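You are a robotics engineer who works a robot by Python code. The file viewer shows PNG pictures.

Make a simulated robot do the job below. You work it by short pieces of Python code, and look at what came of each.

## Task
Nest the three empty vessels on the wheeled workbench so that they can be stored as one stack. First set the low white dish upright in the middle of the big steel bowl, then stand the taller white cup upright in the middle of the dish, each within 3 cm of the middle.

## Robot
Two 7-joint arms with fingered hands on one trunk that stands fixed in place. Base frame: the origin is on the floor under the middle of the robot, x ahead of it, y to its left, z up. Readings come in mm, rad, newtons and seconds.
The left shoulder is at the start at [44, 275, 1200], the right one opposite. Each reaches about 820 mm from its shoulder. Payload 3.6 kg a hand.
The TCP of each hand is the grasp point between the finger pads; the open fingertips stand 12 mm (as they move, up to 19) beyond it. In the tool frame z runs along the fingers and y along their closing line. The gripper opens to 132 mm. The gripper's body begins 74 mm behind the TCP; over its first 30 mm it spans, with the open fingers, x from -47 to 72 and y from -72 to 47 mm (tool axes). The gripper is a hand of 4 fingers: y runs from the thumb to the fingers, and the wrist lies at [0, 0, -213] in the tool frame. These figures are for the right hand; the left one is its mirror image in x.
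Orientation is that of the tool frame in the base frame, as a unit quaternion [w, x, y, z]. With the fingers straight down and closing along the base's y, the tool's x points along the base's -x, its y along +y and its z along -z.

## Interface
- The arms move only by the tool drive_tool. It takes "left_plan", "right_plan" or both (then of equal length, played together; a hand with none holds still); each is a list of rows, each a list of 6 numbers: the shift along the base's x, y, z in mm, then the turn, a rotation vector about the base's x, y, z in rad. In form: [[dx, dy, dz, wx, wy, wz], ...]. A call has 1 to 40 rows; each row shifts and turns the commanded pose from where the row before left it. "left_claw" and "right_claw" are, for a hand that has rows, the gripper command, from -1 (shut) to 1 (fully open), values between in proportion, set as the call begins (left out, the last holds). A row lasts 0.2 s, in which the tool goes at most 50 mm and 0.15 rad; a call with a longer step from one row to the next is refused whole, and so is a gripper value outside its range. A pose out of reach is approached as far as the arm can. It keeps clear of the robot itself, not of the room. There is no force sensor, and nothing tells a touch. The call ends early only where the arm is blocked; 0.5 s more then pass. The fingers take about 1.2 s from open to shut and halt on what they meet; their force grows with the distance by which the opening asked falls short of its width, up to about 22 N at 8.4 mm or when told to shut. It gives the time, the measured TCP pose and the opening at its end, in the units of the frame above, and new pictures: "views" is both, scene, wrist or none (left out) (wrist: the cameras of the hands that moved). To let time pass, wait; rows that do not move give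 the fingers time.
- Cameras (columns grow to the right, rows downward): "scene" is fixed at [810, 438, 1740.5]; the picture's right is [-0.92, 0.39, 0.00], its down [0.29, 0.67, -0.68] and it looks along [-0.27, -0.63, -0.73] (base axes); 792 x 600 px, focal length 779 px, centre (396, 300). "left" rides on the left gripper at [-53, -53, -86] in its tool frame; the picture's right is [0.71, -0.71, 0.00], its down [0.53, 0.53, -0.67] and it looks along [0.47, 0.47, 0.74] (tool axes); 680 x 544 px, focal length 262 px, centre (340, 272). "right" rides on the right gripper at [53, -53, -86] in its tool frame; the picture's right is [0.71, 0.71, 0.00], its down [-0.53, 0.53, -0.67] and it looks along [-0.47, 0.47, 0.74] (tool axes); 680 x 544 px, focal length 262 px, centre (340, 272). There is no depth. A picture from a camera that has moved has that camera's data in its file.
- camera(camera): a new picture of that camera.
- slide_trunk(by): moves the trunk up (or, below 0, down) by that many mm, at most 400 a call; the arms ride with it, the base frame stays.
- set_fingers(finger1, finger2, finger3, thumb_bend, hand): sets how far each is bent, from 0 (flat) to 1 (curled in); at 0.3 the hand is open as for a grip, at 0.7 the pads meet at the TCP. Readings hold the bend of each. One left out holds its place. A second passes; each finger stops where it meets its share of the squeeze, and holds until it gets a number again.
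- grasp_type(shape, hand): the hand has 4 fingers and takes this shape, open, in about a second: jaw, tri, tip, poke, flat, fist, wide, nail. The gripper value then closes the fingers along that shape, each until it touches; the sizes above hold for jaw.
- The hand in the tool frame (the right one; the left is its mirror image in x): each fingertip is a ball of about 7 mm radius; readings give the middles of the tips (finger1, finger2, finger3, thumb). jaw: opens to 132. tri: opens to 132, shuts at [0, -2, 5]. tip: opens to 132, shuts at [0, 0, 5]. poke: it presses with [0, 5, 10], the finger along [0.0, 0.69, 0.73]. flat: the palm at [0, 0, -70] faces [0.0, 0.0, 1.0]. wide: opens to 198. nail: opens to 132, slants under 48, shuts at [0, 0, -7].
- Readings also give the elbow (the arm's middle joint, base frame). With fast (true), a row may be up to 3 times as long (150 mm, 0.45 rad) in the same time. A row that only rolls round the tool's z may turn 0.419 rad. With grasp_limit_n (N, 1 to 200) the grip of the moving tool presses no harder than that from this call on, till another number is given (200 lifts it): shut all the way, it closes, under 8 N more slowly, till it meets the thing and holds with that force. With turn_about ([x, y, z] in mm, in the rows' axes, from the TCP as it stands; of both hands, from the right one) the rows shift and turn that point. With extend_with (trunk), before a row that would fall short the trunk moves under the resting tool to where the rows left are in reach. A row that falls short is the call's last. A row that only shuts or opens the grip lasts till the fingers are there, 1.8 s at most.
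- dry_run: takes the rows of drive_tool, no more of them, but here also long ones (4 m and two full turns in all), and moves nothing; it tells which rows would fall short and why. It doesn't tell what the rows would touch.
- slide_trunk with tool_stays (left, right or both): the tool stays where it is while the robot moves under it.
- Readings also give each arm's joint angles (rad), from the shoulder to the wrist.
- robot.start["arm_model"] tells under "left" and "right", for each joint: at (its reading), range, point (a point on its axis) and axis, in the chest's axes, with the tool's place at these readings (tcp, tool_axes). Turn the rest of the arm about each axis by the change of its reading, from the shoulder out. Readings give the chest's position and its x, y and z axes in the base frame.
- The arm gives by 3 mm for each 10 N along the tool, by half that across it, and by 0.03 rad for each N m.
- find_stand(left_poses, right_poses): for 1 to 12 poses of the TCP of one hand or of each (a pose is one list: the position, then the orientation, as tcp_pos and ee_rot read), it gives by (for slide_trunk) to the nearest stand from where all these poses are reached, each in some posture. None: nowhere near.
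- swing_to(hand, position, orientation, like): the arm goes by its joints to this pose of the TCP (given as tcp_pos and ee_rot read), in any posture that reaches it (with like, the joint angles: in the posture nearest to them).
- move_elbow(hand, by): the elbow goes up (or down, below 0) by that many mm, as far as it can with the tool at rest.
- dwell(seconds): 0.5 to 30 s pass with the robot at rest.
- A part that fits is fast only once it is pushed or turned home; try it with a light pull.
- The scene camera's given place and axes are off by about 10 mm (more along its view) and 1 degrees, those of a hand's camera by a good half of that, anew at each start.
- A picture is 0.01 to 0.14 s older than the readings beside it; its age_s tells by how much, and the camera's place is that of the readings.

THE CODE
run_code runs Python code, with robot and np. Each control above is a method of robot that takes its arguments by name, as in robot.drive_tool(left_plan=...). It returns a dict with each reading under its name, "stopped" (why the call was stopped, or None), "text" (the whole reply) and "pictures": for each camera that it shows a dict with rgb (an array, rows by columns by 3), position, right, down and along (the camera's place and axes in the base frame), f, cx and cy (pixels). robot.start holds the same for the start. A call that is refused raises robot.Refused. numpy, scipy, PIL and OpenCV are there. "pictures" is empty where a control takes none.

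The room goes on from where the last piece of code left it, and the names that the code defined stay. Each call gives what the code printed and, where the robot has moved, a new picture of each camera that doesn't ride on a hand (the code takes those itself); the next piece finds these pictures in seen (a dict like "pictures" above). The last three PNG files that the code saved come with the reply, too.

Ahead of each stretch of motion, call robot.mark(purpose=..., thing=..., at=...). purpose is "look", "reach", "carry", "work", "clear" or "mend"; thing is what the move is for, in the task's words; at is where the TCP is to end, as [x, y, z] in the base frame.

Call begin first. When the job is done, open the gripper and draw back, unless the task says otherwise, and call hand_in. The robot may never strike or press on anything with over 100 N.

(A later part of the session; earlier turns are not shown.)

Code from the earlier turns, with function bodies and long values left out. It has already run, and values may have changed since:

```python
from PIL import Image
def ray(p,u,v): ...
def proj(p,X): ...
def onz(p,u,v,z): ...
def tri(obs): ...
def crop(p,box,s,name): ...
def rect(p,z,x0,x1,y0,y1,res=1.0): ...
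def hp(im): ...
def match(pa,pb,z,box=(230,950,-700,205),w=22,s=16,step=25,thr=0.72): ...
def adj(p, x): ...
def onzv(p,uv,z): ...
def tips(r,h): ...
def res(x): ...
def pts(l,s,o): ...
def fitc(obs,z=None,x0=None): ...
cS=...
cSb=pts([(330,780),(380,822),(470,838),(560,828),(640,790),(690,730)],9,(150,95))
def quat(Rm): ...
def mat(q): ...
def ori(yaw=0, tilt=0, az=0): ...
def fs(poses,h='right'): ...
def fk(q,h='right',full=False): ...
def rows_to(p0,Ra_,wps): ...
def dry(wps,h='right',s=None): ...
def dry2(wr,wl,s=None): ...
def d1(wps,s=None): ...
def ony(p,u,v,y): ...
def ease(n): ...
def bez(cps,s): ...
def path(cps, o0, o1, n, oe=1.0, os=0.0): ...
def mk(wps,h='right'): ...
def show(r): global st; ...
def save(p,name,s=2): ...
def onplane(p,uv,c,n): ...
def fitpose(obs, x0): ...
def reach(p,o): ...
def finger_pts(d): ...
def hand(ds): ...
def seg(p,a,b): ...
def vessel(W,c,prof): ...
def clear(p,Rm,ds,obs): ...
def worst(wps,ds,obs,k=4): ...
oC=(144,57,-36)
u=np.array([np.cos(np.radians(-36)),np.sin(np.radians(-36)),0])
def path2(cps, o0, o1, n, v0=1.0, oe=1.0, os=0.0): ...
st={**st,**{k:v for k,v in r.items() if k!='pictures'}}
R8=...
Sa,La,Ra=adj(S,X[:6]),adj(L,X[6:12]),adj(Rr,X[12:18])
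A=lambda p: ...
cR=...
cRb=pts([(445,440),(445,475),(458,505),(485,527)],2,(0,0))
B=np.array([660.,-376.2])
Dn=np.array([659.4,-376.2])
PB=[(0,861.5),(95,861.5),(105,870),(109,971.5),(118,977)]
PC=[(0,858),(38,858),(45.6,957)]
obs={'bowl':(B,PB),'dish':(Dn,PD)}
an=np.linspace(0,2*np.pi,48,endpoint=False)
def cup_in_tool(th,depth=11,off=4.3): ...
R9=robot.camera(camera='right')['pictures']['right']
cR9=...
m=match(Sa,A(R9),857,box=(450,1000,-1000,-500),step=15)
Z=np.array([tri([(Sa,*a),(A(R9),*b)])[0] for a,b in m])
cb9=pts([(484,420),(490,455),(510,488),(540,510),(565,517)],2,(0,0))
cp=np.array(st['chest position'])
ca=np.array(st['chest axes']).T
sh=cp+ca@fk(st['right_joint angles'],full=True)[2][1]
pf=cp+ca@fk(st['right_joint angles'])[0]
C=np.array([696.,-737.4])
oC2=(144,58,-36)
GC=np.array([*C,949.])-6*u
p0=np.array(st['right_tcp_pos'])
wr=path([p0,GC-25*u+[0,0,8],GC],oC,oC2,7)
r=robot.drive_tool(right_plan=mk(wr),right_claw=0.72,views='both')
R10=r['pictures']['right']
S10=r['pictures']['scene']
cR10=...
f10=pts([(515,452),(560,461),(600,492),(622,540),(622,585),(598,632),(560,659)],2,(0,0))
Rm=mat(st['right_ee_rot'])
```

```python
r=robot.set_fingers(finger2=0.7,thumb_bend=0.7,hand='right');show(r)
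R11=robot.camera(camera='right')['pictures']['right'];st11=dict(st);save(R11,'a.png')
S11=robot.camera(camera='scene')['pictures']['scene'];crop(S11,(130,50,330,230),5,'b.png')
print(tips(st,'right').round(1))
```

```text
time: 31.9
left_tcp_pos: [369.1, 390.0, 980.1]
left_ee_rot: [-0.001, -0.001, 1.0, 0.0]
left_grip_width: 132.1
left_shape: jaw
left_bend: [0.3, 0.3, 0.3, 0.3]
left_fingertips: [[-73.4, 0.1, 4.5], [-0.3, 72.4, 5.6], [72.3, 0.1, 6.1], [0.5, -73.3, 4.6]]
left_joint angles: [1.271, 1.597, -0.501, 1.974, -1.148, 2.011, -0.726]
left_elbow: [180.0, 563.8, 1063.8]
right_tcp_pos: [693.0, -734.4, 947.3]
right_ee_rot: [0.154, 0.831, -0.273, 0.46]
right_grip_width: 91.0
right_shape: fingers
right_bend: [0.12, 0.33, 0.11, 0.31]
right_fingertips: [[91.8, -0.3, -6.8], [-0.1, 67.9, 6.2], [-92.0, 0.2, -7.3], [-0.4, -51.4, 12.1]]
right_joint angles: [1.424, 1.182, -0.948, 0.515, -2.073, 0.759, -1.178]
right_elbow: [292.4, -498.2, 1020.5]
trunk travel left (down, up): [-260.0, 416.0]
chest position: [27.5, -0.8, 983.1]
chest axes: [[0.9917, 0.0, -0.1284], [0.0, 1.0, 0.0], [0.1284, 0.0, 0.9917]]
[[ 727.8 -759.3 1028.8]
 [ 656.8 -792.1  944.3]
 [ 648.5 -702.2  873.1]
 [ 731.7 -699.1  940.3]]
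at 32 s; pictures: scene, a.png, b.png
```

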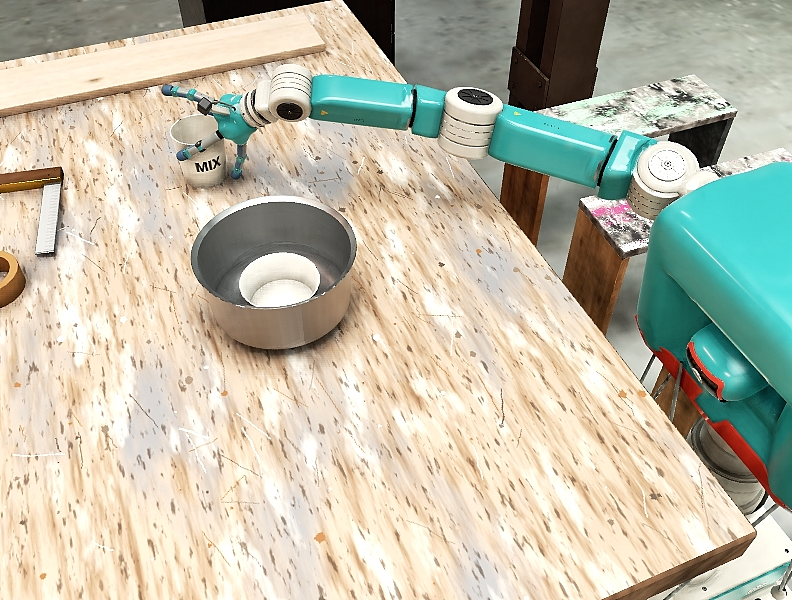

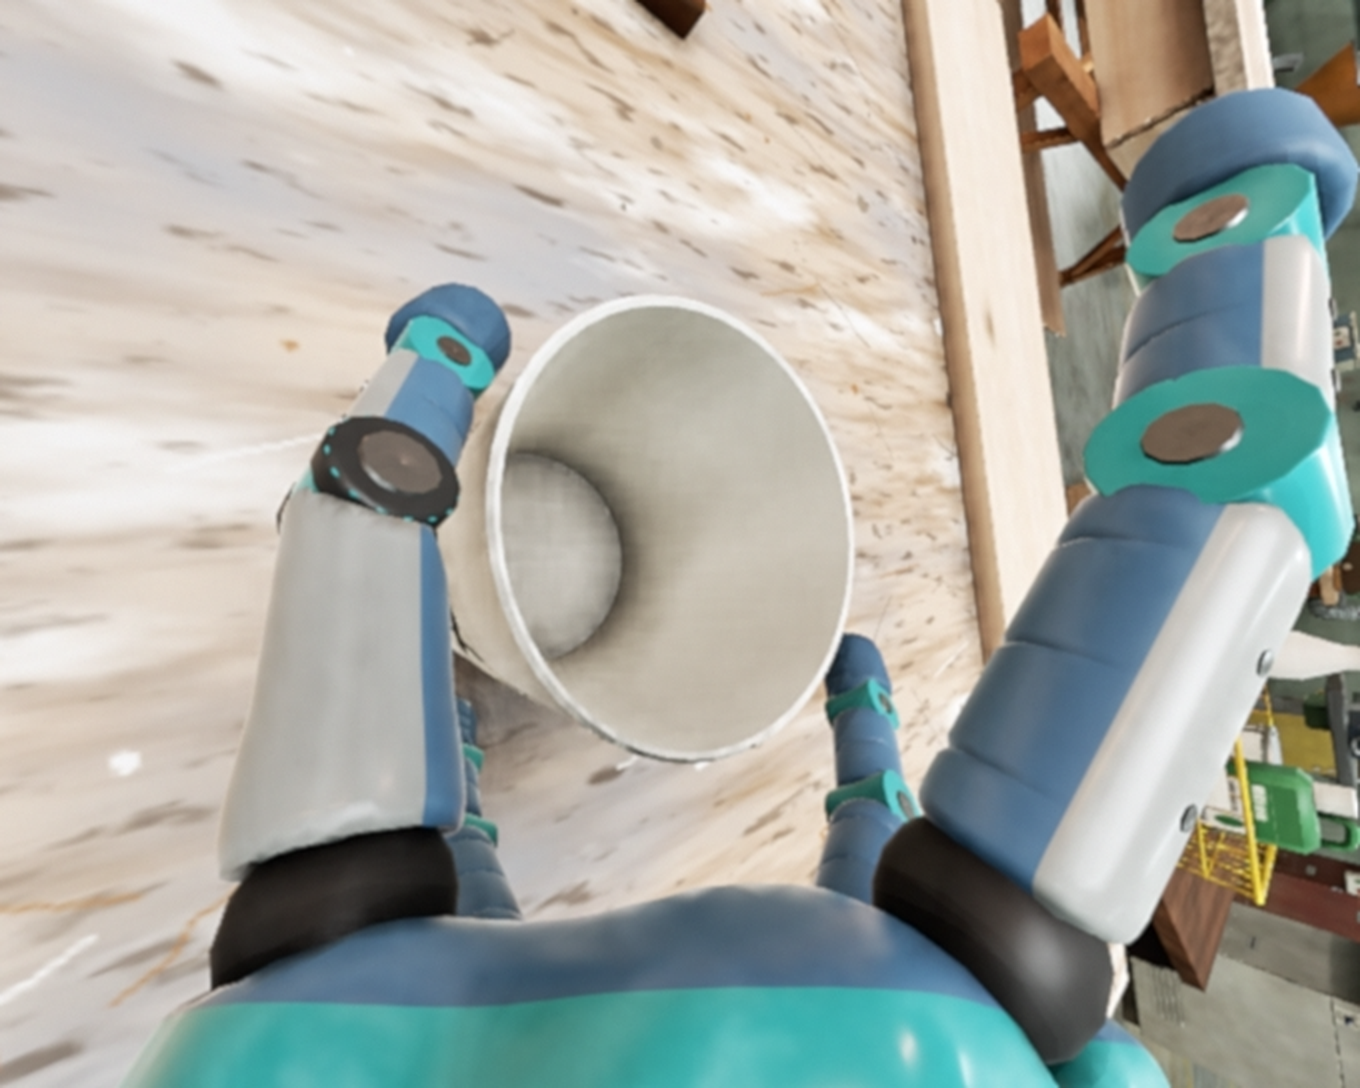

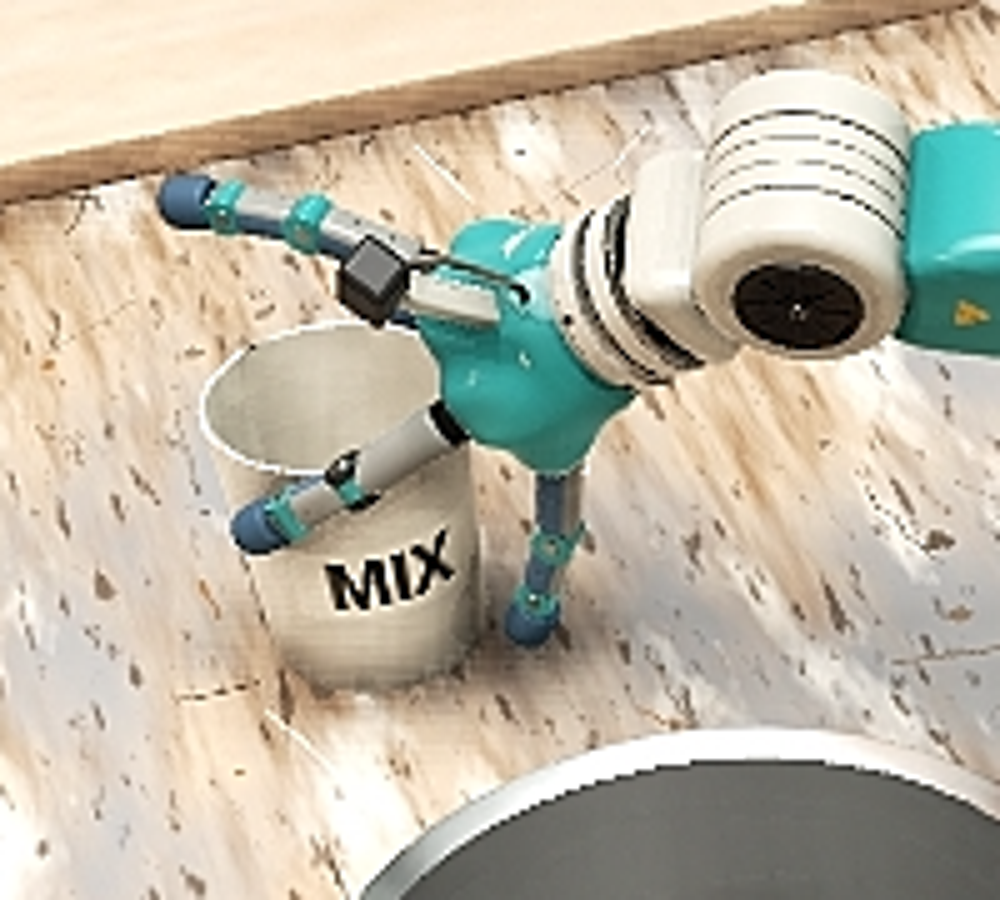

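```python
r=robot.dwell(seconds=0.5);show(r)
R11=robot.camera(camera='right')['pictures']['right'];st11=dict(st);save(R11,'a.png')
S11=robot.camera(camera='scene')['pictures']['scene'];crop(S11,(130,50,330,230),5,'b.png')
print(tips(st,'right').round(1))
```

```text
time: 32.4
left_tcp_pos: [369.1, 390.1, 980.0]
left_ee_rot: [-0.001, -0.001, 1.0, 0.0]
left_grip_width: 132.1
left_shape: jaw
left_bend: [0.3, 0.3, 0.3, 0.3]
left_fingertips: [[-73.4, 0.1, 4.5], [-0.3, 72.4, 5.6], [72.3, 0.1, 6.1], [0.5, -73.3, 4.6]]
left_joint angles: [1.271, 1.597, -0.501, 1.974, -1.148, 2.011, -0.726]
left_elbow: [180.0, 563.8, 1063.8]
right_tcp_pos: [692.9, -734.4, 947.3]
right_ee_rot: [0.154, 0.831, -0.273, 0.46]
right_grip_width: 84.1
right_shape: fingers
right_bend: [0.12, 0.37, 0.11, 0.64]
right_fingertips: [[91.8, -0.3, -6.8], [-0.5, 60.4, 7.4], [-92.0, 0.2, -7.3], [0.2, -34.9, 12.4]]
right_joint angles: [1.424, 1.182, -0.948, 0.515, -2.072, 0.759, -1.178]
right_elbow: [292.4, -498.2, 1020.5]
trunk travel left (down, up): [-260.0, 416.0]
chest position: [27.5, -0.8, 983.1]
chest axes: [[0.9917, 0.0, -0.1284], [0.0, 1.0, 0.0], [0.1284, 0.0, 0.9917]]
[[ 727.7 -759.3 1028.8]
 [ 661.8 -786.5  943.2]
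 [ 648.4 -702.2  873.1]
 [ 722.2 -712.7  940.7]]
at 32 s; pictures: scene, a.png, b.png
```

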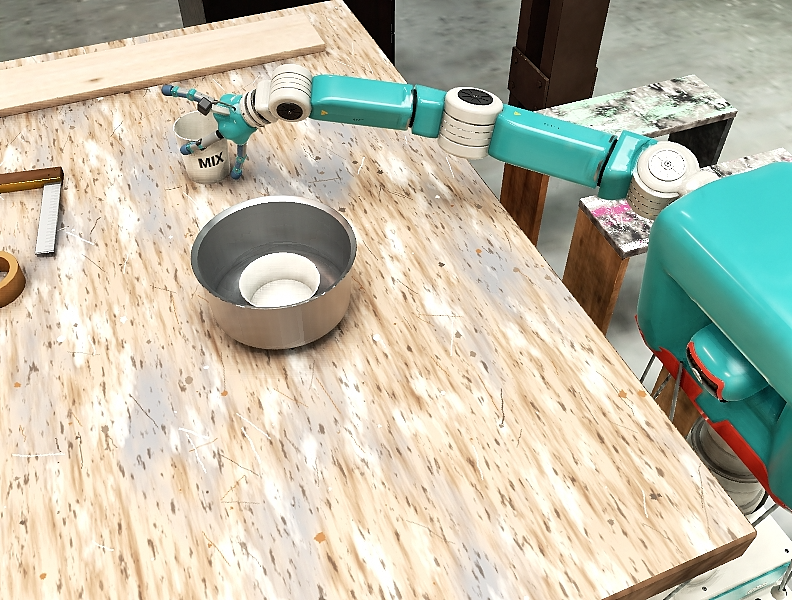

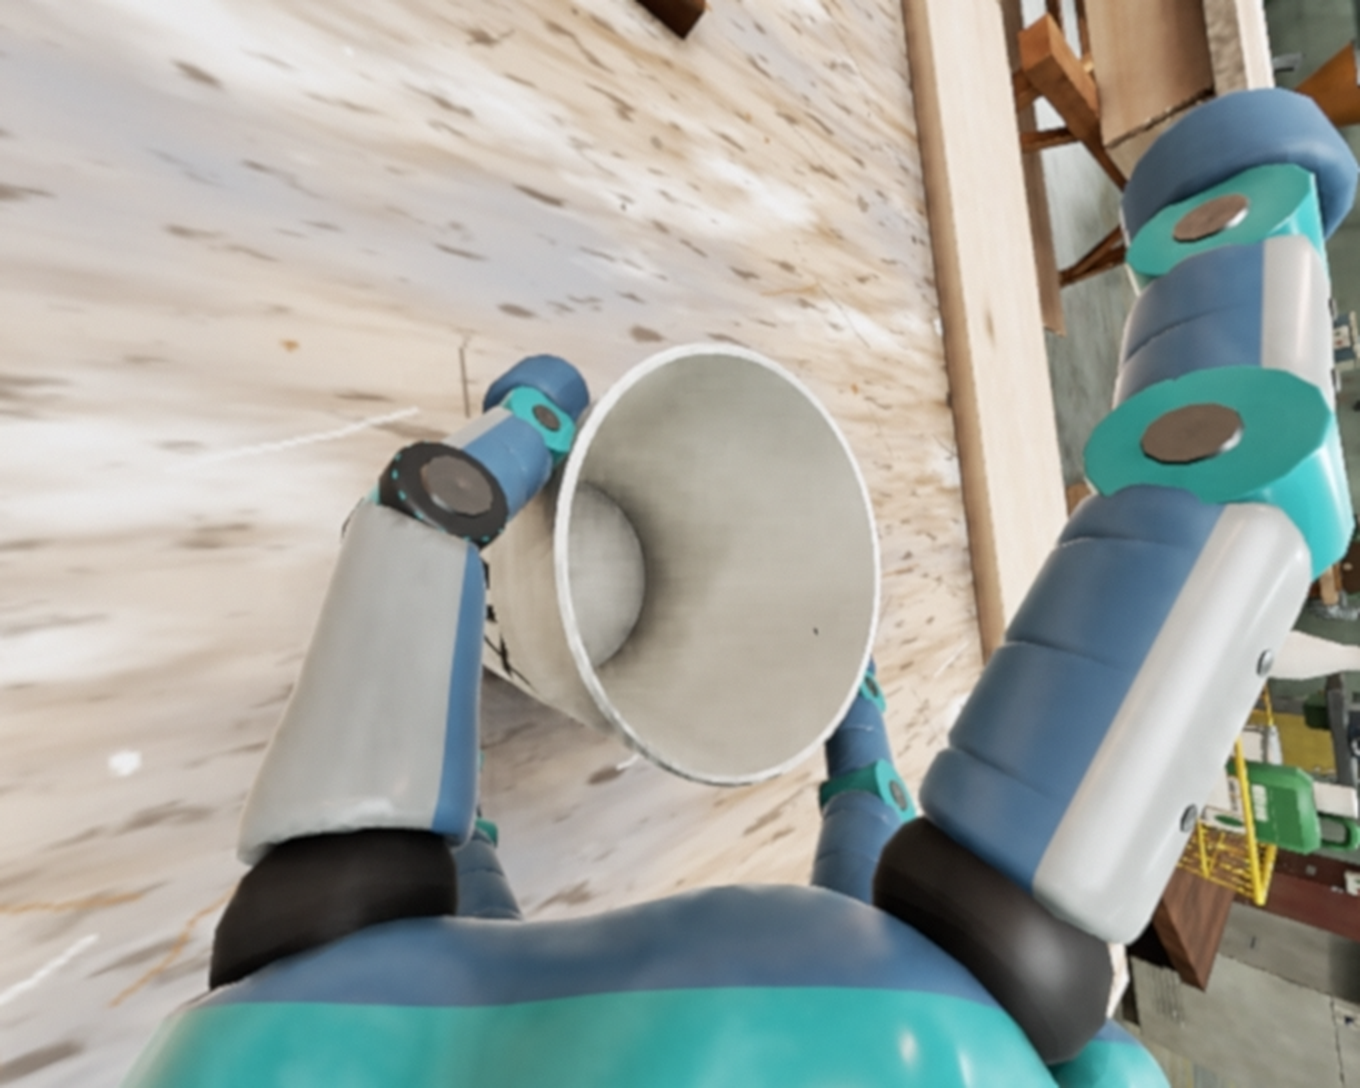

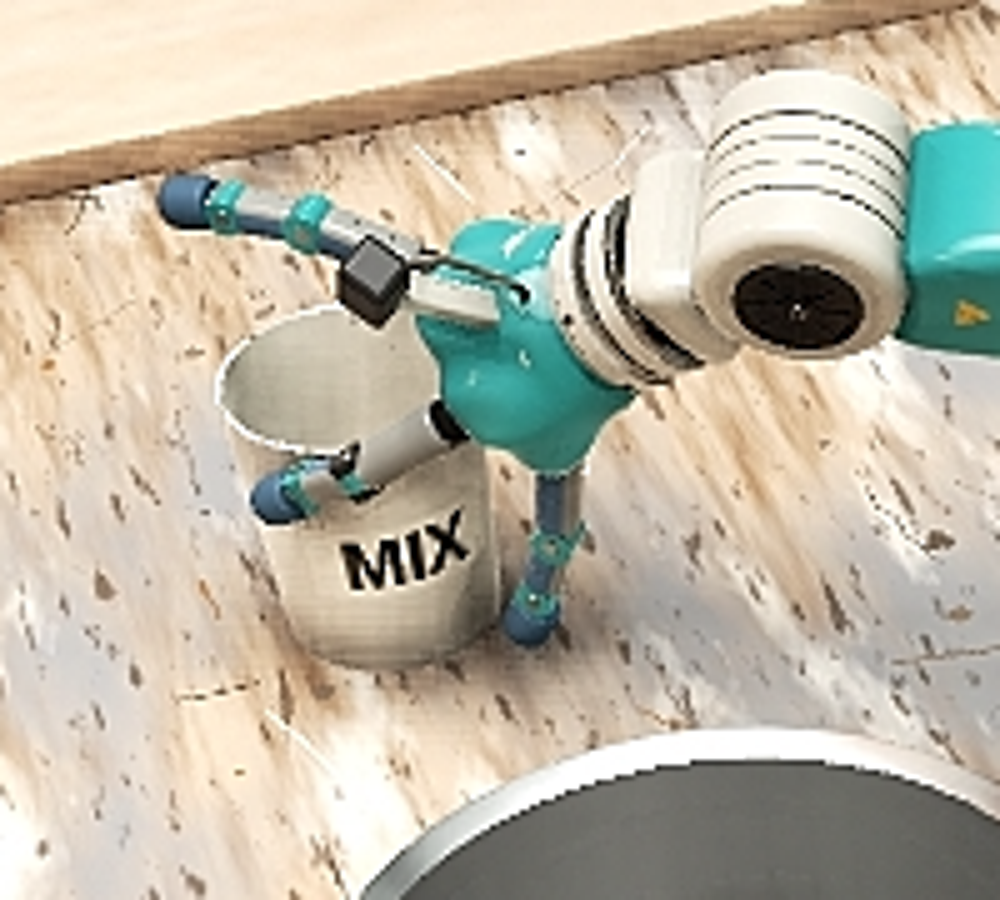

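```python
r=robot.camera(camera='right');print(r.keys());R11b=r['pictures']['right']
print(np.abs(R11b['rgb'].astype(int)-R11['rgb']).mean())
def edgefit(p,x0,rad=45.4,it=3):
    # refine the bright rim's outer edge by hand-picked points only
    pass
c11=pts([(705,343),(650,358),(600,400),(567,465),(555,545),(565,630),(600,710),(660,765),(730,786),(790,768),(840,720),(872,650),(881,580),(868,495),(835,420),(790,372),(745,349)],2,(0,0))
f11=pts([(585,484),(615,500),(637,535),(645,580),(635,625),(615,655),(598,667)],2,(0,0))
s11=pts([(217,390),(228,355),(265,325),(310,307),(225,415),(255,440),(300,452)],5,(130,50))
sb11=pts([(305,650),(340,664),(390,667),(440,657),(480,632)],5,(130,50))
x,e=fitpose([(A(R11),c11,45.4,0),(A(R11),f11,36.8,97)],[690,-745,958]);print(x.round(3),e)
x,e=fitpose([(A(R11),c11,45.4,0),(A(R11),f11,36.8,97),(Sa,s11,45.4,0),(Sa,sb11,38.5,100)],[690,-745,958]);print(x.round(3),e)
x,e=fitpose([(A(R10),cR10,45.4,0),(A(R10),f10,36.8,97)],[690,-745,958]);print('before',x.round(3),e)
save(R11b,'a.png')
```

```text
dict_keys(['stopped', 'text', 'taken', 'pictures'])
3.2939446366782006
[ 6.88632e+02 -7.47165e+02  9.57388e+02  3.00000e-03 -6.00000e-03] 0.35660768183008107
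[ 6.88717e+02 -7.47219e+02  9.57647e+02  3.00000e-03 -2.00000e-03] 0.7140405206450071
before [ 6.96108e+02 -7.35512e+02  9.58912e+02 -1.00000e-03 -8.00000e-03] 0.5580433701045977
at 32 s; pictures: a.png
```

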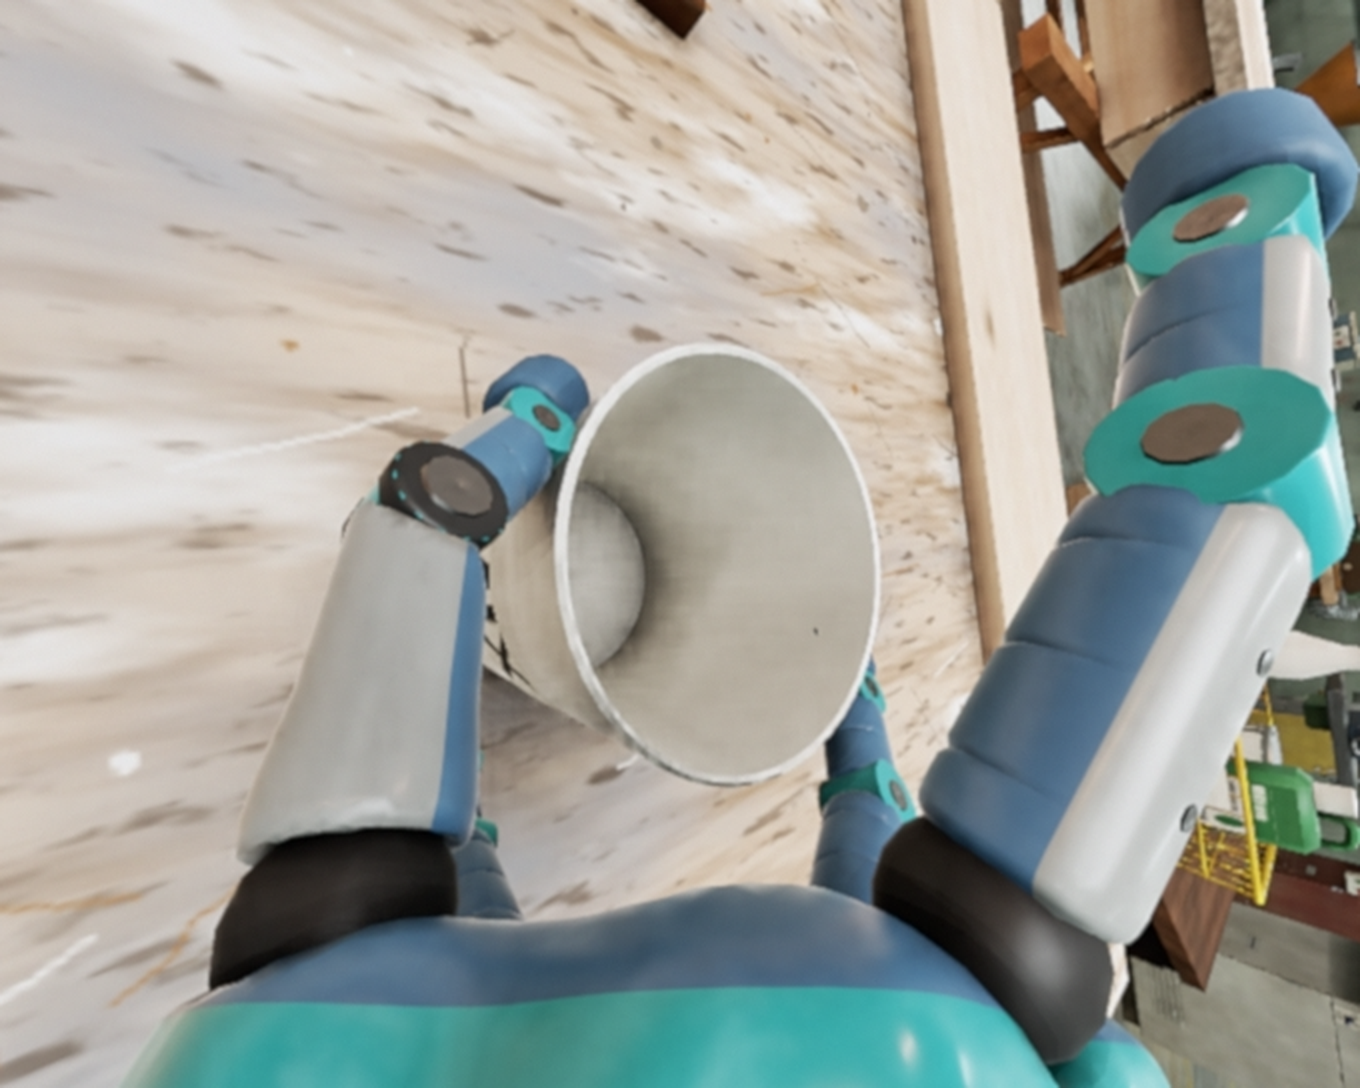

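```python
def intool(c,n,s):
    Rm=mat(s['right_ee_rot']);return Rm.T@(np.array(c)-s['right_tcp_pos']),Rm.T@np.array(n)
print(intool([688.7,-747.2,957.5],[0,0,1],st))
p0=np.array(st['right_tcp_pos']);oC3=(144,53,-36)
p1=p0-32*u+[0,0,42]
wr=path([p0,p0+[0,0,22]-4*u,p1],oC2,oC3,7,os=0.3)
rr=mk(wr);t=robot.dry_run(right_plan=rr)['text'];print(t)
if t.startswith('every'):
    robot.mark(purpose='carry',thing='taller white cup',at=[664.,-366.,956.])
    r=robot.drive_tool(right_plan=rr,views='both');show(r)
    R12=r['pictures']['right'];S12=r['pictures']['scene'];st12=dict(st);save(R12,'a.png');crop(S12,(130,30,330,210),5,'b.png')
```

```text
(array([10.84732399, 12.83445681, -1.76982505]), array([ 0.84825961,  0.00478606, -0.529559  ]))
right 7 max step 9.2 0.021
every row is in reach
right fingertips at the last pose, as now bent (base frame): [[705.0, -743.0, 1066.0], [634.0, -767.0, 984.0], [617.0, -678.0, 919.0], [694.0, -693.0, 981.0]]
time: 34.2
left_tcp_pos: [369.1, 390.0, 980.1]
left_ee_rot: [-0.001, -0.001, 1.0, 0.0]
left_grip_width: 132.1
left_shape: jaw
left_bend: [0.3, 0.3, 0.3, 0.3]
left_fingertips: [[-73.4, 0.1, 4.5], [-0.3, 72.4, 5.6], [72.3, 0.1, 6.1], [0.5, -73.3, 4.6]]
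left_joint angles: [1.271, 1.597, -0.501, 1.976, -1.148, 2.011, -0.726]
left_elbow: [180.0, 563.8, 1063.8]
right_tcp_pos: [666.1, -713.9, 988.3]
right_ee_rot: [0.137, 0.85, -0.279, 0.425]
right_grip_width: 82.6
right_shape: fingers
right_bend: [0.12, 0.35, 0.11, 0.64]
right_fingertips: [[91.8, -0.3, -6.8], [0.3, 63.9, 6.0], [-92.0, 0.2, -7.3], [-0.6, -30.2, 12.2]]
right_joint angles: [1.466, 1.304, -0.946, 0.724, -2.047, 0.979, -1.127]
right_elbow: [266.2, -516.6, 1044.3]
right joints allow a turn about the tool's z of: [4.363, -1.92]
trunk travel left (down, up): [-260.0, 416.0]
chest position: [27.5, -0.9, 983.1]
chest axes: [[0.9917, 0.0, -0.1283], [0.0, 1.0, 0.0001], [0.1283, -0.0001, 0.9917]]
at 34 s; pictures: scene, a.png, b.png
```

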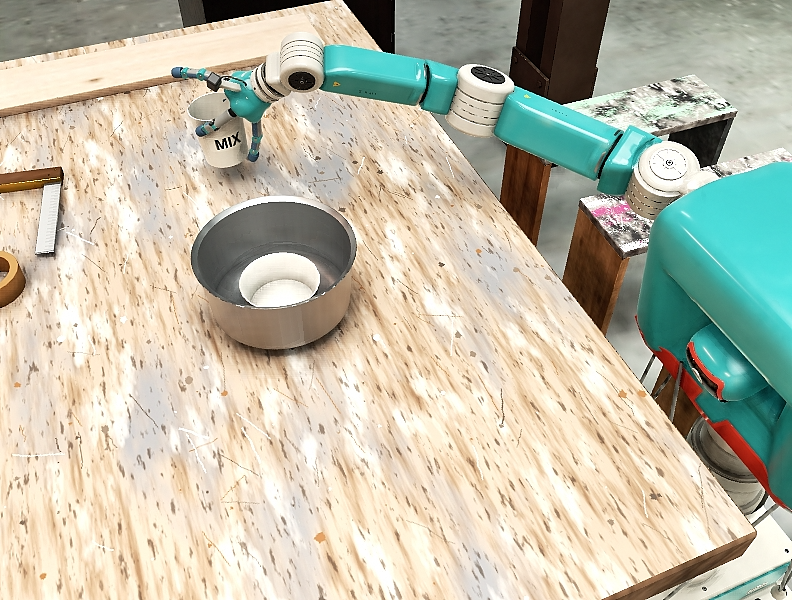

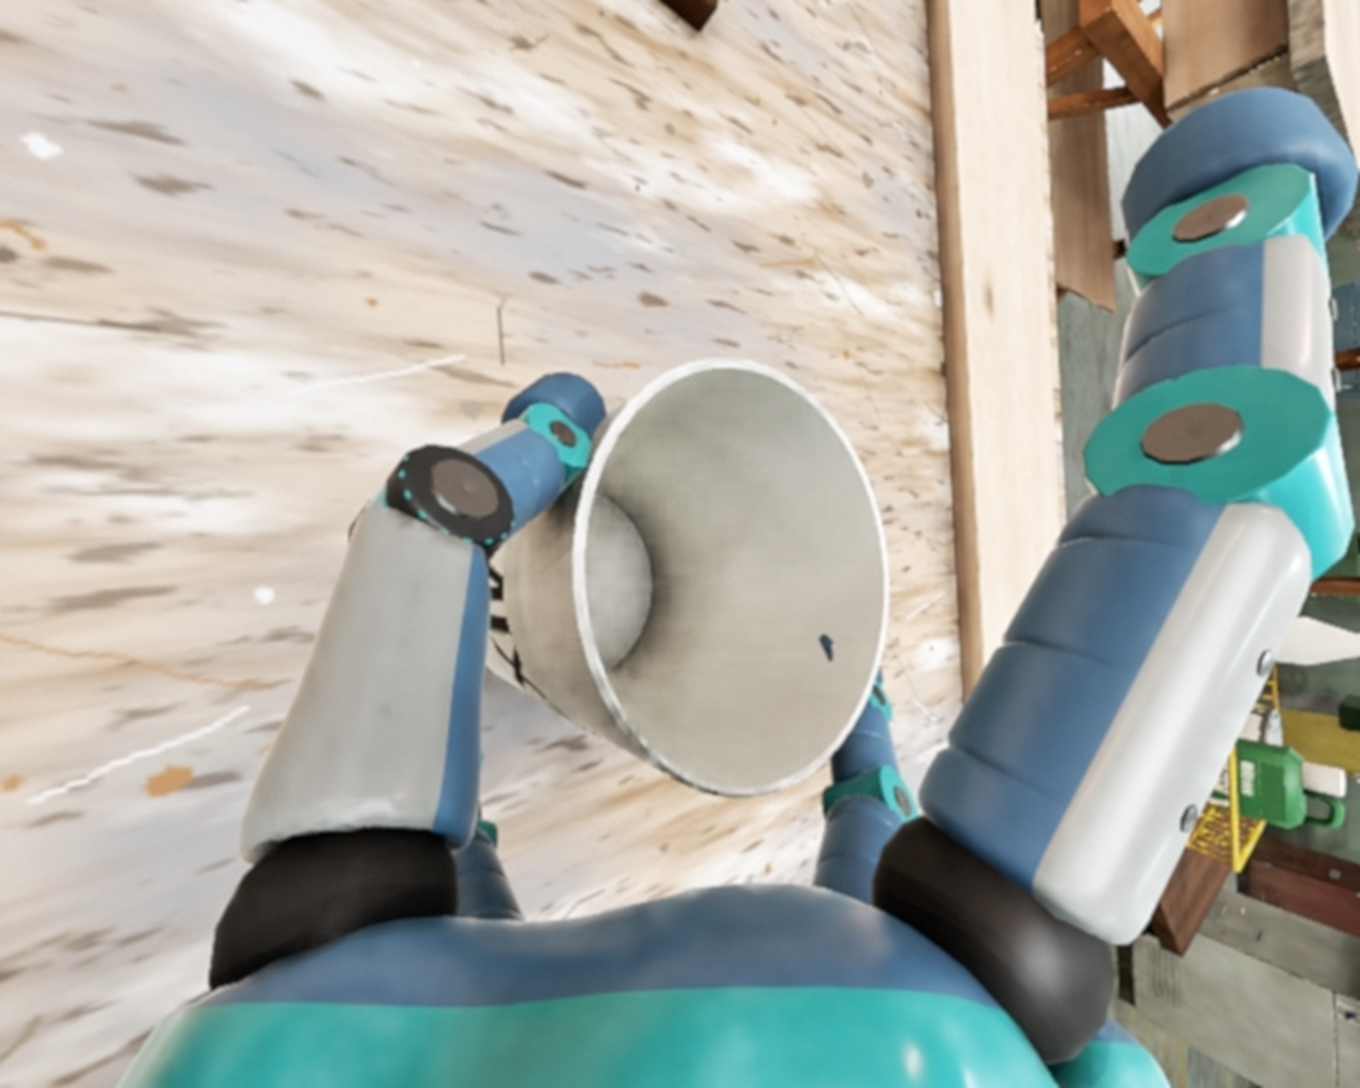

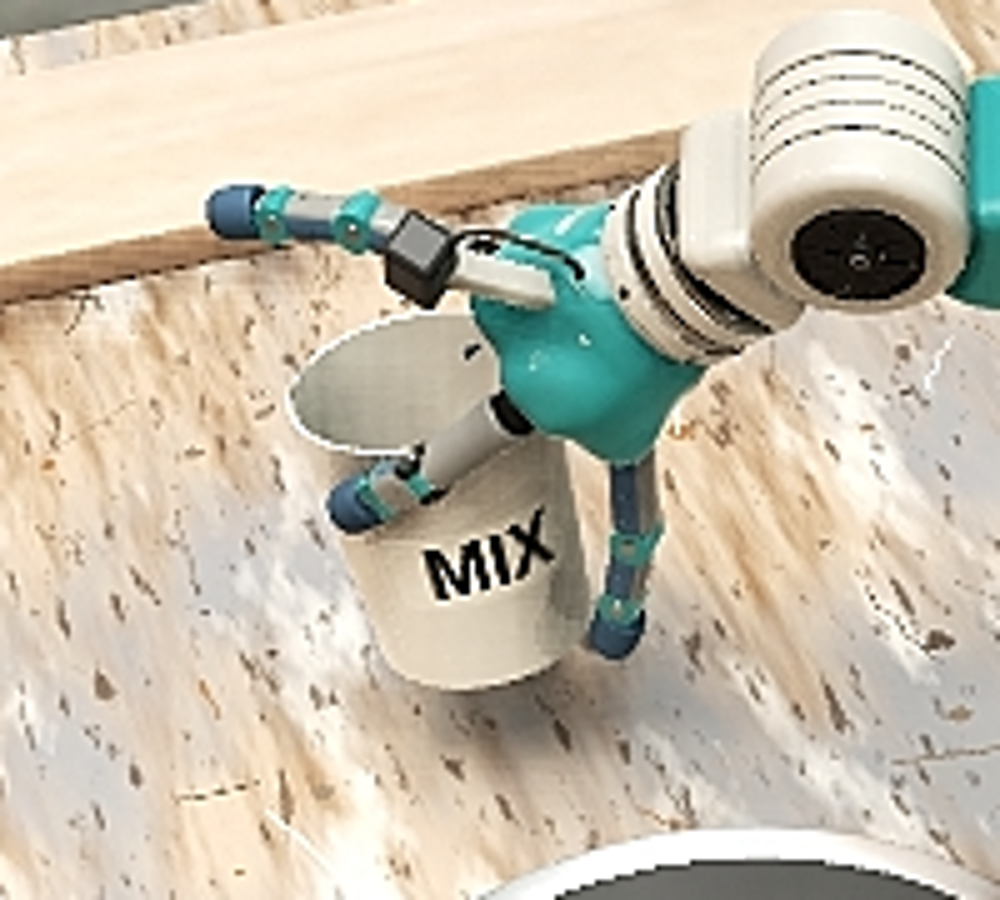

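```python
r=robot.camera(camera='right');R12b=r['pictures']['right'];print(r['text'],r['taken'])
c12=pts([(725,359),(670,373),(620,413),(587,475),(573,555),(582,640),(615,720),(675,777),(740,798),(800,780),(850,730),(880,660),(889,590),(877,510),(847,437),(805,388),(765,365)],2,(0,0))
f12=pts([(600,494),(625,512),(645,545),(652,585),(644,625),(626,658),(612,670)],2,(0,0))
s12=pts([(287,403),(300,370),(340,337),(400,314),(297,430),(330,451),(370,456)],5,(130,30))
sb12=pts([(390,670),(425,686),(470,691),(520,680),(560,658),(582,632)],5,(130,30))
x,e=fitpose([(A(R12),c12,45.4,0),(A(R12),f12,36.8,97)],[660,-730,998]);print(x.round(3),e)
n=np.array([x[3],x[4],1]);n/=np.linalg.norm(n);cup_c,cup_n=intool(x[:3],n,st);print(cup_c,cup_n)
x,e=fitpose([(A(R12),c12,45.4,0),(A(R12),f12,36.8,97),(Sa,s12,45.4,0),(Sa,sb12,38.5,100)],[660,-730,998]);print(x.round(3),e)
a=Image.fromarray(R12['rgb']).crop((220,160,460,420)).resize((720,780),Image.BICUBIC);b=Image.fromarray(R12b['rgb']).crop((220,160,460,420)).resize((720,780),Image.BICUBIC)
c=Image.new('RGB',(1440,780));c.paste(a,(0,0));c.paste(b,(720,0));c.save('a.png')
def place(tp,az,shift,d3,zf=864.):
    Rp=ori(180+az,tp,az);v=np.array([np.cos(np.radians(az)),np.sin(np.radians(az)),0])
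    n=Rp@cup_n;bc=Rp@(cup_c-100.3*cup_n);low=bc[2]-38*np.hypot(n[0],n[1])
    p=np.array([*Dn,0])+shift*v-bc;p[2]=zf-low
    return p,Rp,np.degrees(np.arccos(n[2]))
for tp in (56,54,52,50):
  for shift in (-8,-4,0):
    for d3 in (92,104):
        p,Rp,tl_=place(tp,-20,shift,d3)
        print(tp,shift,d3,p.round(),round(tl_,1),worst([(p+[0,0,dz],Rp) for dz in range(0,130,3)],[92,64,d3,50],obs,3))
```

```text
taken 
[ 6.60950e+02 -7.30994e+02  9.99191e+02  7.10000e-02 -6.40000e-02] 0.2891166557100472
[12.33508567 16.78743856 -1.83759781] [ 0.85260688  0.00580981 -0.52252058]
[ 6.61031e+02 -7.30846e+02  9.98771e+02  7.00000e-02 -5.70000e-02] 0.647462155050352
56 -8 92 [ 656. -358.  955.] 2.5 [('f3-dish', -0.8), ('body-bowl', 0.2), ('f3-bowl', 5.4)]
56 -8 104 [ 656. -358.  955.] 2.5 [('body-bowl', 0.2), ('f3-bowl', 2.2), ('f3-dish', 13.4)]
56 -4 92 [ 660. -359.  955.] 2.5 [('f3-dish', -4.7), ('body-bowl', 0.5), ('f3-bowl', 9.3)]
56 -4 104 [ 660. -359.  955.] 2.5 [('body-bowl', 0.5), ('f3-bowl', 6.2), ('f3-dish', 9.5)]
56 0 92 [ 664. -361.  955.] 2.5 [('f3-dish', -8.5), ('body-bowl', 1.5), ('f3-bowl', 12.1)]
56 0 104 [ 664. -361.  955.] 2.5 [('body-bowl', 1.5), ('f3-dish', 5.6), ('f3-bowl', 7.4)]
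54 -8 92 [ 659. -359.  956.] 4.5 [('f3-dish', -1.4), ('body-bowl', 1.8), ('f3-bowl', 9.0)]
54 -8 104 [ 659. -359.  956.] 4.5 [('body-bowl', 1.8), ('f3-bowl', 4.5), ('f3-dish', 12.9)]
54 -4 92 [ 663. -360.  956.] 4.5 [('f3-dish', -5.3), ('body-bowl', 5.1), ('f3-bowl', 12.9)]
54 -4 104 [ 663. -360.  956.] 4.5 [('body-bowl', 5.1), ('f3-bowl', 8.4), ('f3-dish', 9.0)]
54 0 92 [ 667. -362.  956.] 4.5 [('f3-dish', -8.8), ('body-bowl', 7.7), ('f3-bowl', 15.4)]
54 0 104 [ 667. -362.  956.] 4.5 [('f3-dish', 5.1), ('body-bowl', 7.7), ('f3-bowl', 11.3)]
52 -8 92 [ 662. -360.  957.] 6.5 [('f3-dish', -2.1), ('body-bowl', 7.7), ('f3-bowl', 12.7)]
52 -8 104 [ 662. -360.  957.] 6.5 [('f3-bowl', 6.8), ('body-bowl', 7.7), ('f3-dish', 12.3)]
52 -4 92 [ 666. -361.  957.] 6.5 [('f3-dish', -6.0), ('body-bowl', 10.5), ('f3-bowl', 16.7)]
52 -4 104 [ 666. -361.  957.] 6.5 [('f3-dish', 8.4), ('body-bowl', 10.5), ('f3-bowl', 10.8)]
52 0 92 [ 670. -363.  957.] 6.5 [('f3-dish', -8.7), ('body-bowl', 13.8), ('f3-bowl', 18.8)]
52 0 104 [ 670. -363.  957.] 6.5 [('f3-dish', 4.5), ('body-bowl', 13.8), ('f3-bowl', 14.7)]
50 -8 92 [ 665. -361.  958.] 8.5 [('f3-dish', -2.8), ('body-bowl', 13.5), ('f3-bowl', 16.6)]
50 -8 104 [ 665. -361.  958.] 8.5 [('f3-bowl', 9.3), ('f3-dish', 11.7), ('body-bowl', 13.5)]
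50 -4 92 [ 669. -362.  958.] 8.5 [('f3-dish', -6.7), ('body-bowl', 16.3), ('f3-bowl', 20.5)]
50 -4 104 [ 669. -362.  958.] 8.5 [('f3-dish', 7.8), ('f3-bowl', 13.2), ('body-bowl', 16.3)]
50 0 92 [ 673. -364.  958.] 8.5 [('f3-dish', -8.9), ('body-bowl', 19.4), ('f3-bowl', 22.1)]
50 0 104 [ 673. -364.  958.] 8.5 [('f3-dish', 3.9), ('f3-bowl', 17.2), ('body-bowl', 19.4)]
at 34 s; pictures: a.png
```

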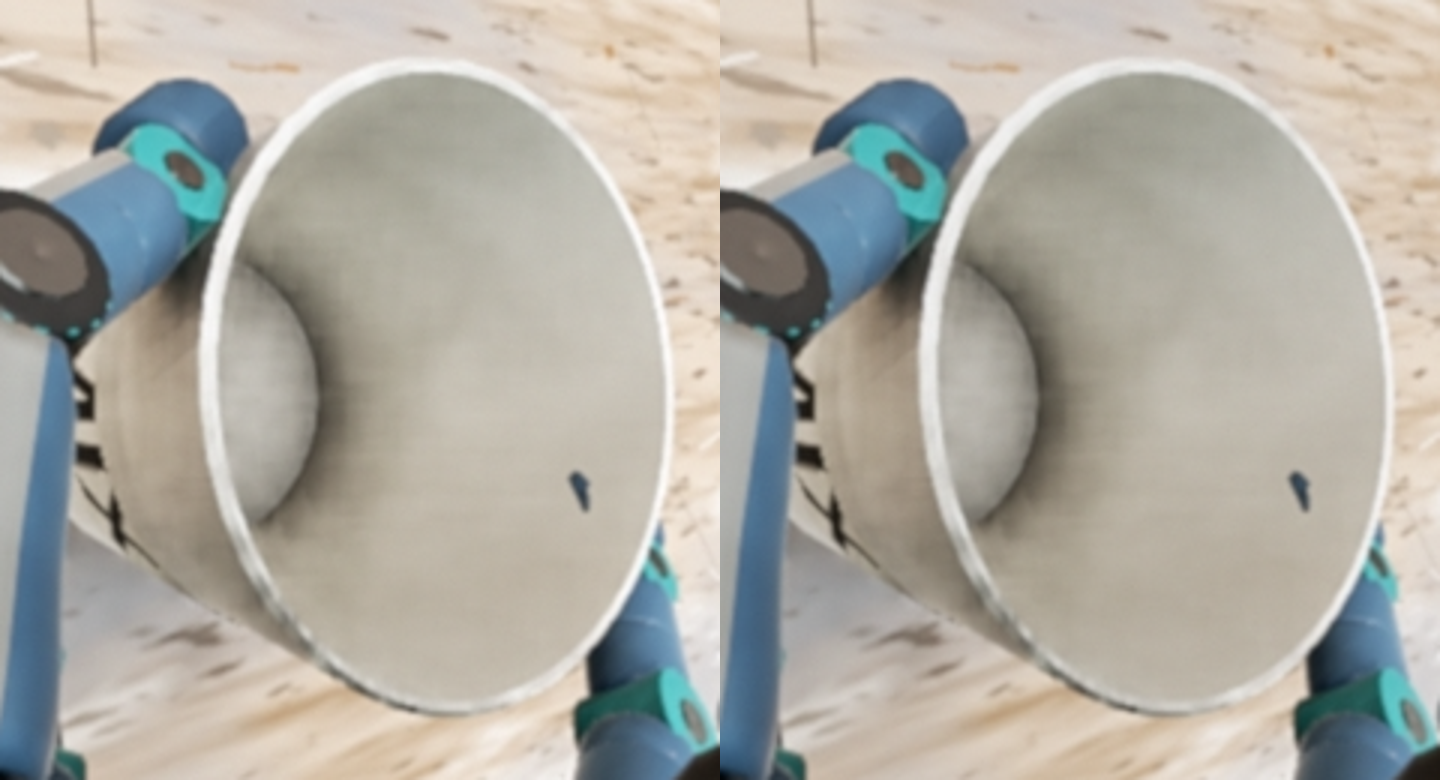

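```python
r=robot.set_fingers(finger3=0.0,hand='right');show(r)
R13=robot.camera(camera='right')['pictures']['right']
b=Image.fromarray(R13['rgb']).crop((220,160,460,420)).resize((720,780),Image.BICUBIC)
c=Image.new('RGB',(1440,780));c.paste(a,(0,0));c.paste(b,(720,0));c.save('a.png')
AZ=-14;oP=(180+AZ,52,AZ)
pP,Rp,_=place(52,AZ,-4,104);print(pP)
topP=np.array([pP[0],pP[1],1080.])
p0=np.array(st['right_tcp_pos'])
wr=path([p0,[635,-690,1070],[640,-600,1115],[660,-450,1100],topP],oC3,oP,24,os=0.1)
def cuplow(p,Rm):
    n=Rm@cup_n;bc=p+Rm@(cup_c-100.3*cup_n);e1=np.cross(n,[0,1,0]);e1/=np.linalg.norm(e1);e2=np.cross(n,e1)
    return bc+38.5*(np.outer(np.cos(an),e1)+np.outer(np.sin(an),e2))
print(worst(wr,[92,64,104,50],obs),min(vessel(cuplow(p,Rm),B,PB).min() for p,Rm in wr))
rr=mk(wr);print(robot.dry_run(right_plan=rr+[[0,0,float(pP[2]-1080),0,0,0]])['text'])
```

```text
time: 35.0
left_tcp_pos: [369.1, 390.0, 980.1]
left_ee_rot: [-0.001, -0.001, 1.0, 0.0]
left_grip_width: 132.1
left_shape: jaw
left_bend: [0.3, 0.3, 0.3, 0.3]
left_fingertips: [[-73.4, 0.1, 4.5], [-0.3, 72.4, 5.6], [72.3, 0.1, 6.1], [0.5, -73.3, 4.6]]
left_joint angles: [1.271, 1.597, -0.501, 1.976, -1.148, 2.011, -0.726]
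left_elbow: [180.0, 563.8, 1063.8]
right_tcp_pos: [666.2, -714.0, 988.2]
right_ee_rot: [0.136, 0.85, -0.278, 0.425]
right_grip_width: 82.6
right_shape: fingers
right_bend: [0.12, 0.35, 0.07, 0.64]
right_fingertips: [[91.8, -0.3, -6.8], [0.3, 63.9, 6.0], [-96.5, 0.3, -10.4], [-0.6, -30.2, 12.2]]
right_joint angles: [1.466, 1.304, -0.944, 0.723, -2.047, 0.977, -1.129]
right_elbow: [266.2, -516.6, 1044.3]
trunk travel left (down, up): [-260.0, 416.0]
chest position: [27.5, -0.8, 983.1]
chest axes: [[0.9917, 0.0, -0.1284], [0.0, 1.0, 0.0001], [0.1284, -0.0001, 0.9917]]
[ 664.48879872 -360.76798002  957.10841487]
[('f3-bowl', 38.3), ('f3-dish', 91.0), ('f2-bowl', 101.5), ('th-bowl', 102.4)] 24.587547999923164
right 24 max step 20.1 0.021
every row is in reach
right fingertips at the last pose, as now bent (base frame): [[713.0, -373.0, 1034.0], [653.0, -424.0, 954.0], [599.0, -345.0, 888.0], [680.0, -334.0, 950.0]]
at 35 s; pictures: scene, a.png
```

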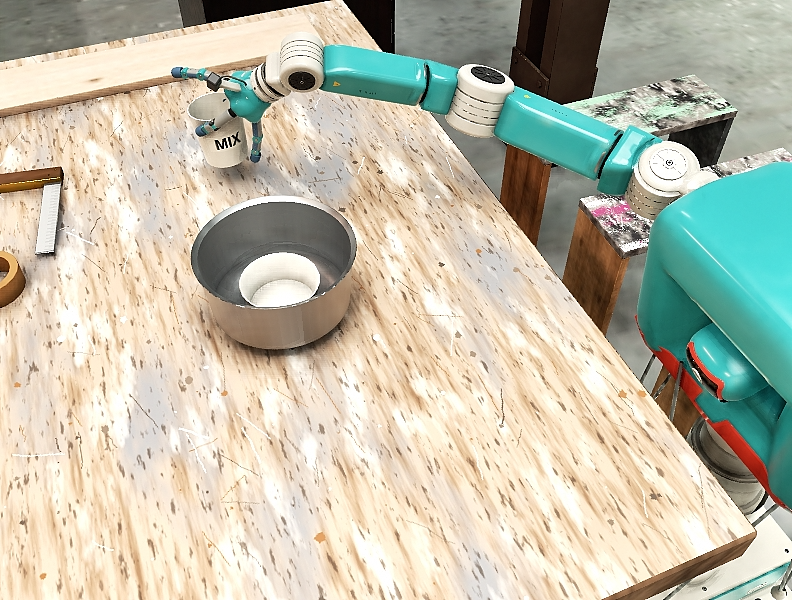

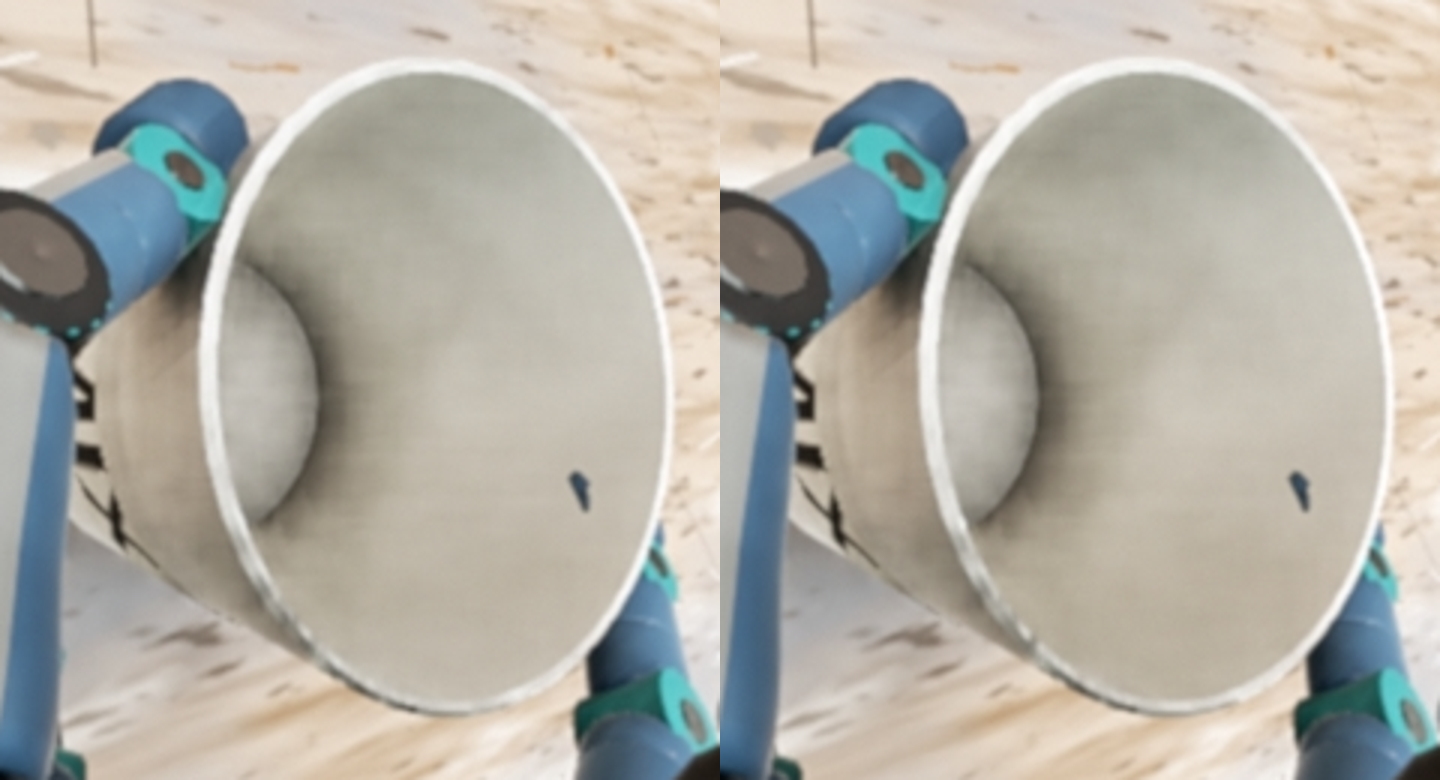

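```python
r=robot.drive_tool(right_plan=rr,views='both');show(r)
R14=r['pictures']['right'];S14=r['pictures']['scene'];st14=dict(st);save(R14,'a.png');crop(S14,(170,110,400,360),4,'b.png')
print(tips(st,'right').round(1),proj(Sa,tips(st,'right')).round(1))
```

```text
time: 40.1
left_tcp_pos: [369.1, 390.0, 980.1]
left_ee_rot: [-0.001, -0.001, 1.0, 0.0]
left_grip_width: 132.1
left_shape: jaw
left_bend: [0.3, 0.3, 0.3, 0.3]
left_fingertips: [[-73.4, 0.1, 4.5], [-0.3, 72.4, 5.6], [72.3, 0.1, 6.1], [0.5, -73.3, 4.6]]
left_joint angles: [1.271, 1.597, -0.501, 1.976, -1.148, 2.011, -0.726]
left_elbow: [180.0, 563.8, 1063.8]
right_tcp_pos: [664.3, -361.6, 1081.1]
right_ee_rot: [0.052, 0.892, -0.11, 0.436]
right_grip_width: 82.7
right_shape: fingers
right_bend: [0.12, 0.35, 0.07, 0.64]
right_fingertips: [[91.8, -0.3, -6.8], [0.3, 63.9, 6.0], [-96.5, 0.3, -10.4], [-0.6, -30.2, 12.2]]
right_joint angles: [1.696, 1.178, -0.925, 1.482, -2.1, 1.457, -0.7]
right_elbow: [293.2, -478.0, 1084.6]
right joints allow a turn about the tool's z of: [4.189, -2.269]
trunk travel left (down, up): [-260.0, 416.0]
chest position: [27.5, -0.9, 983.1]
chest axes: [[0.9917, 0.0, -0.1284], [0.0, 1.0, 0.0001], [0.1284, -0.0001, 0.9917]]
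[[ 713.9 -373.9 1157.7]
 [ 653.6 -424.8 1077.4]
 [ 598.8 -345.4 1011.4]
 [ 680.6 -334.5 1073.2]] [[217.8 154.8]
 [261.3 171.6]
 [320.6 232.9]
 [260.7 218.8]]
at 40 s; pictures: scene, a.png, b.png
```

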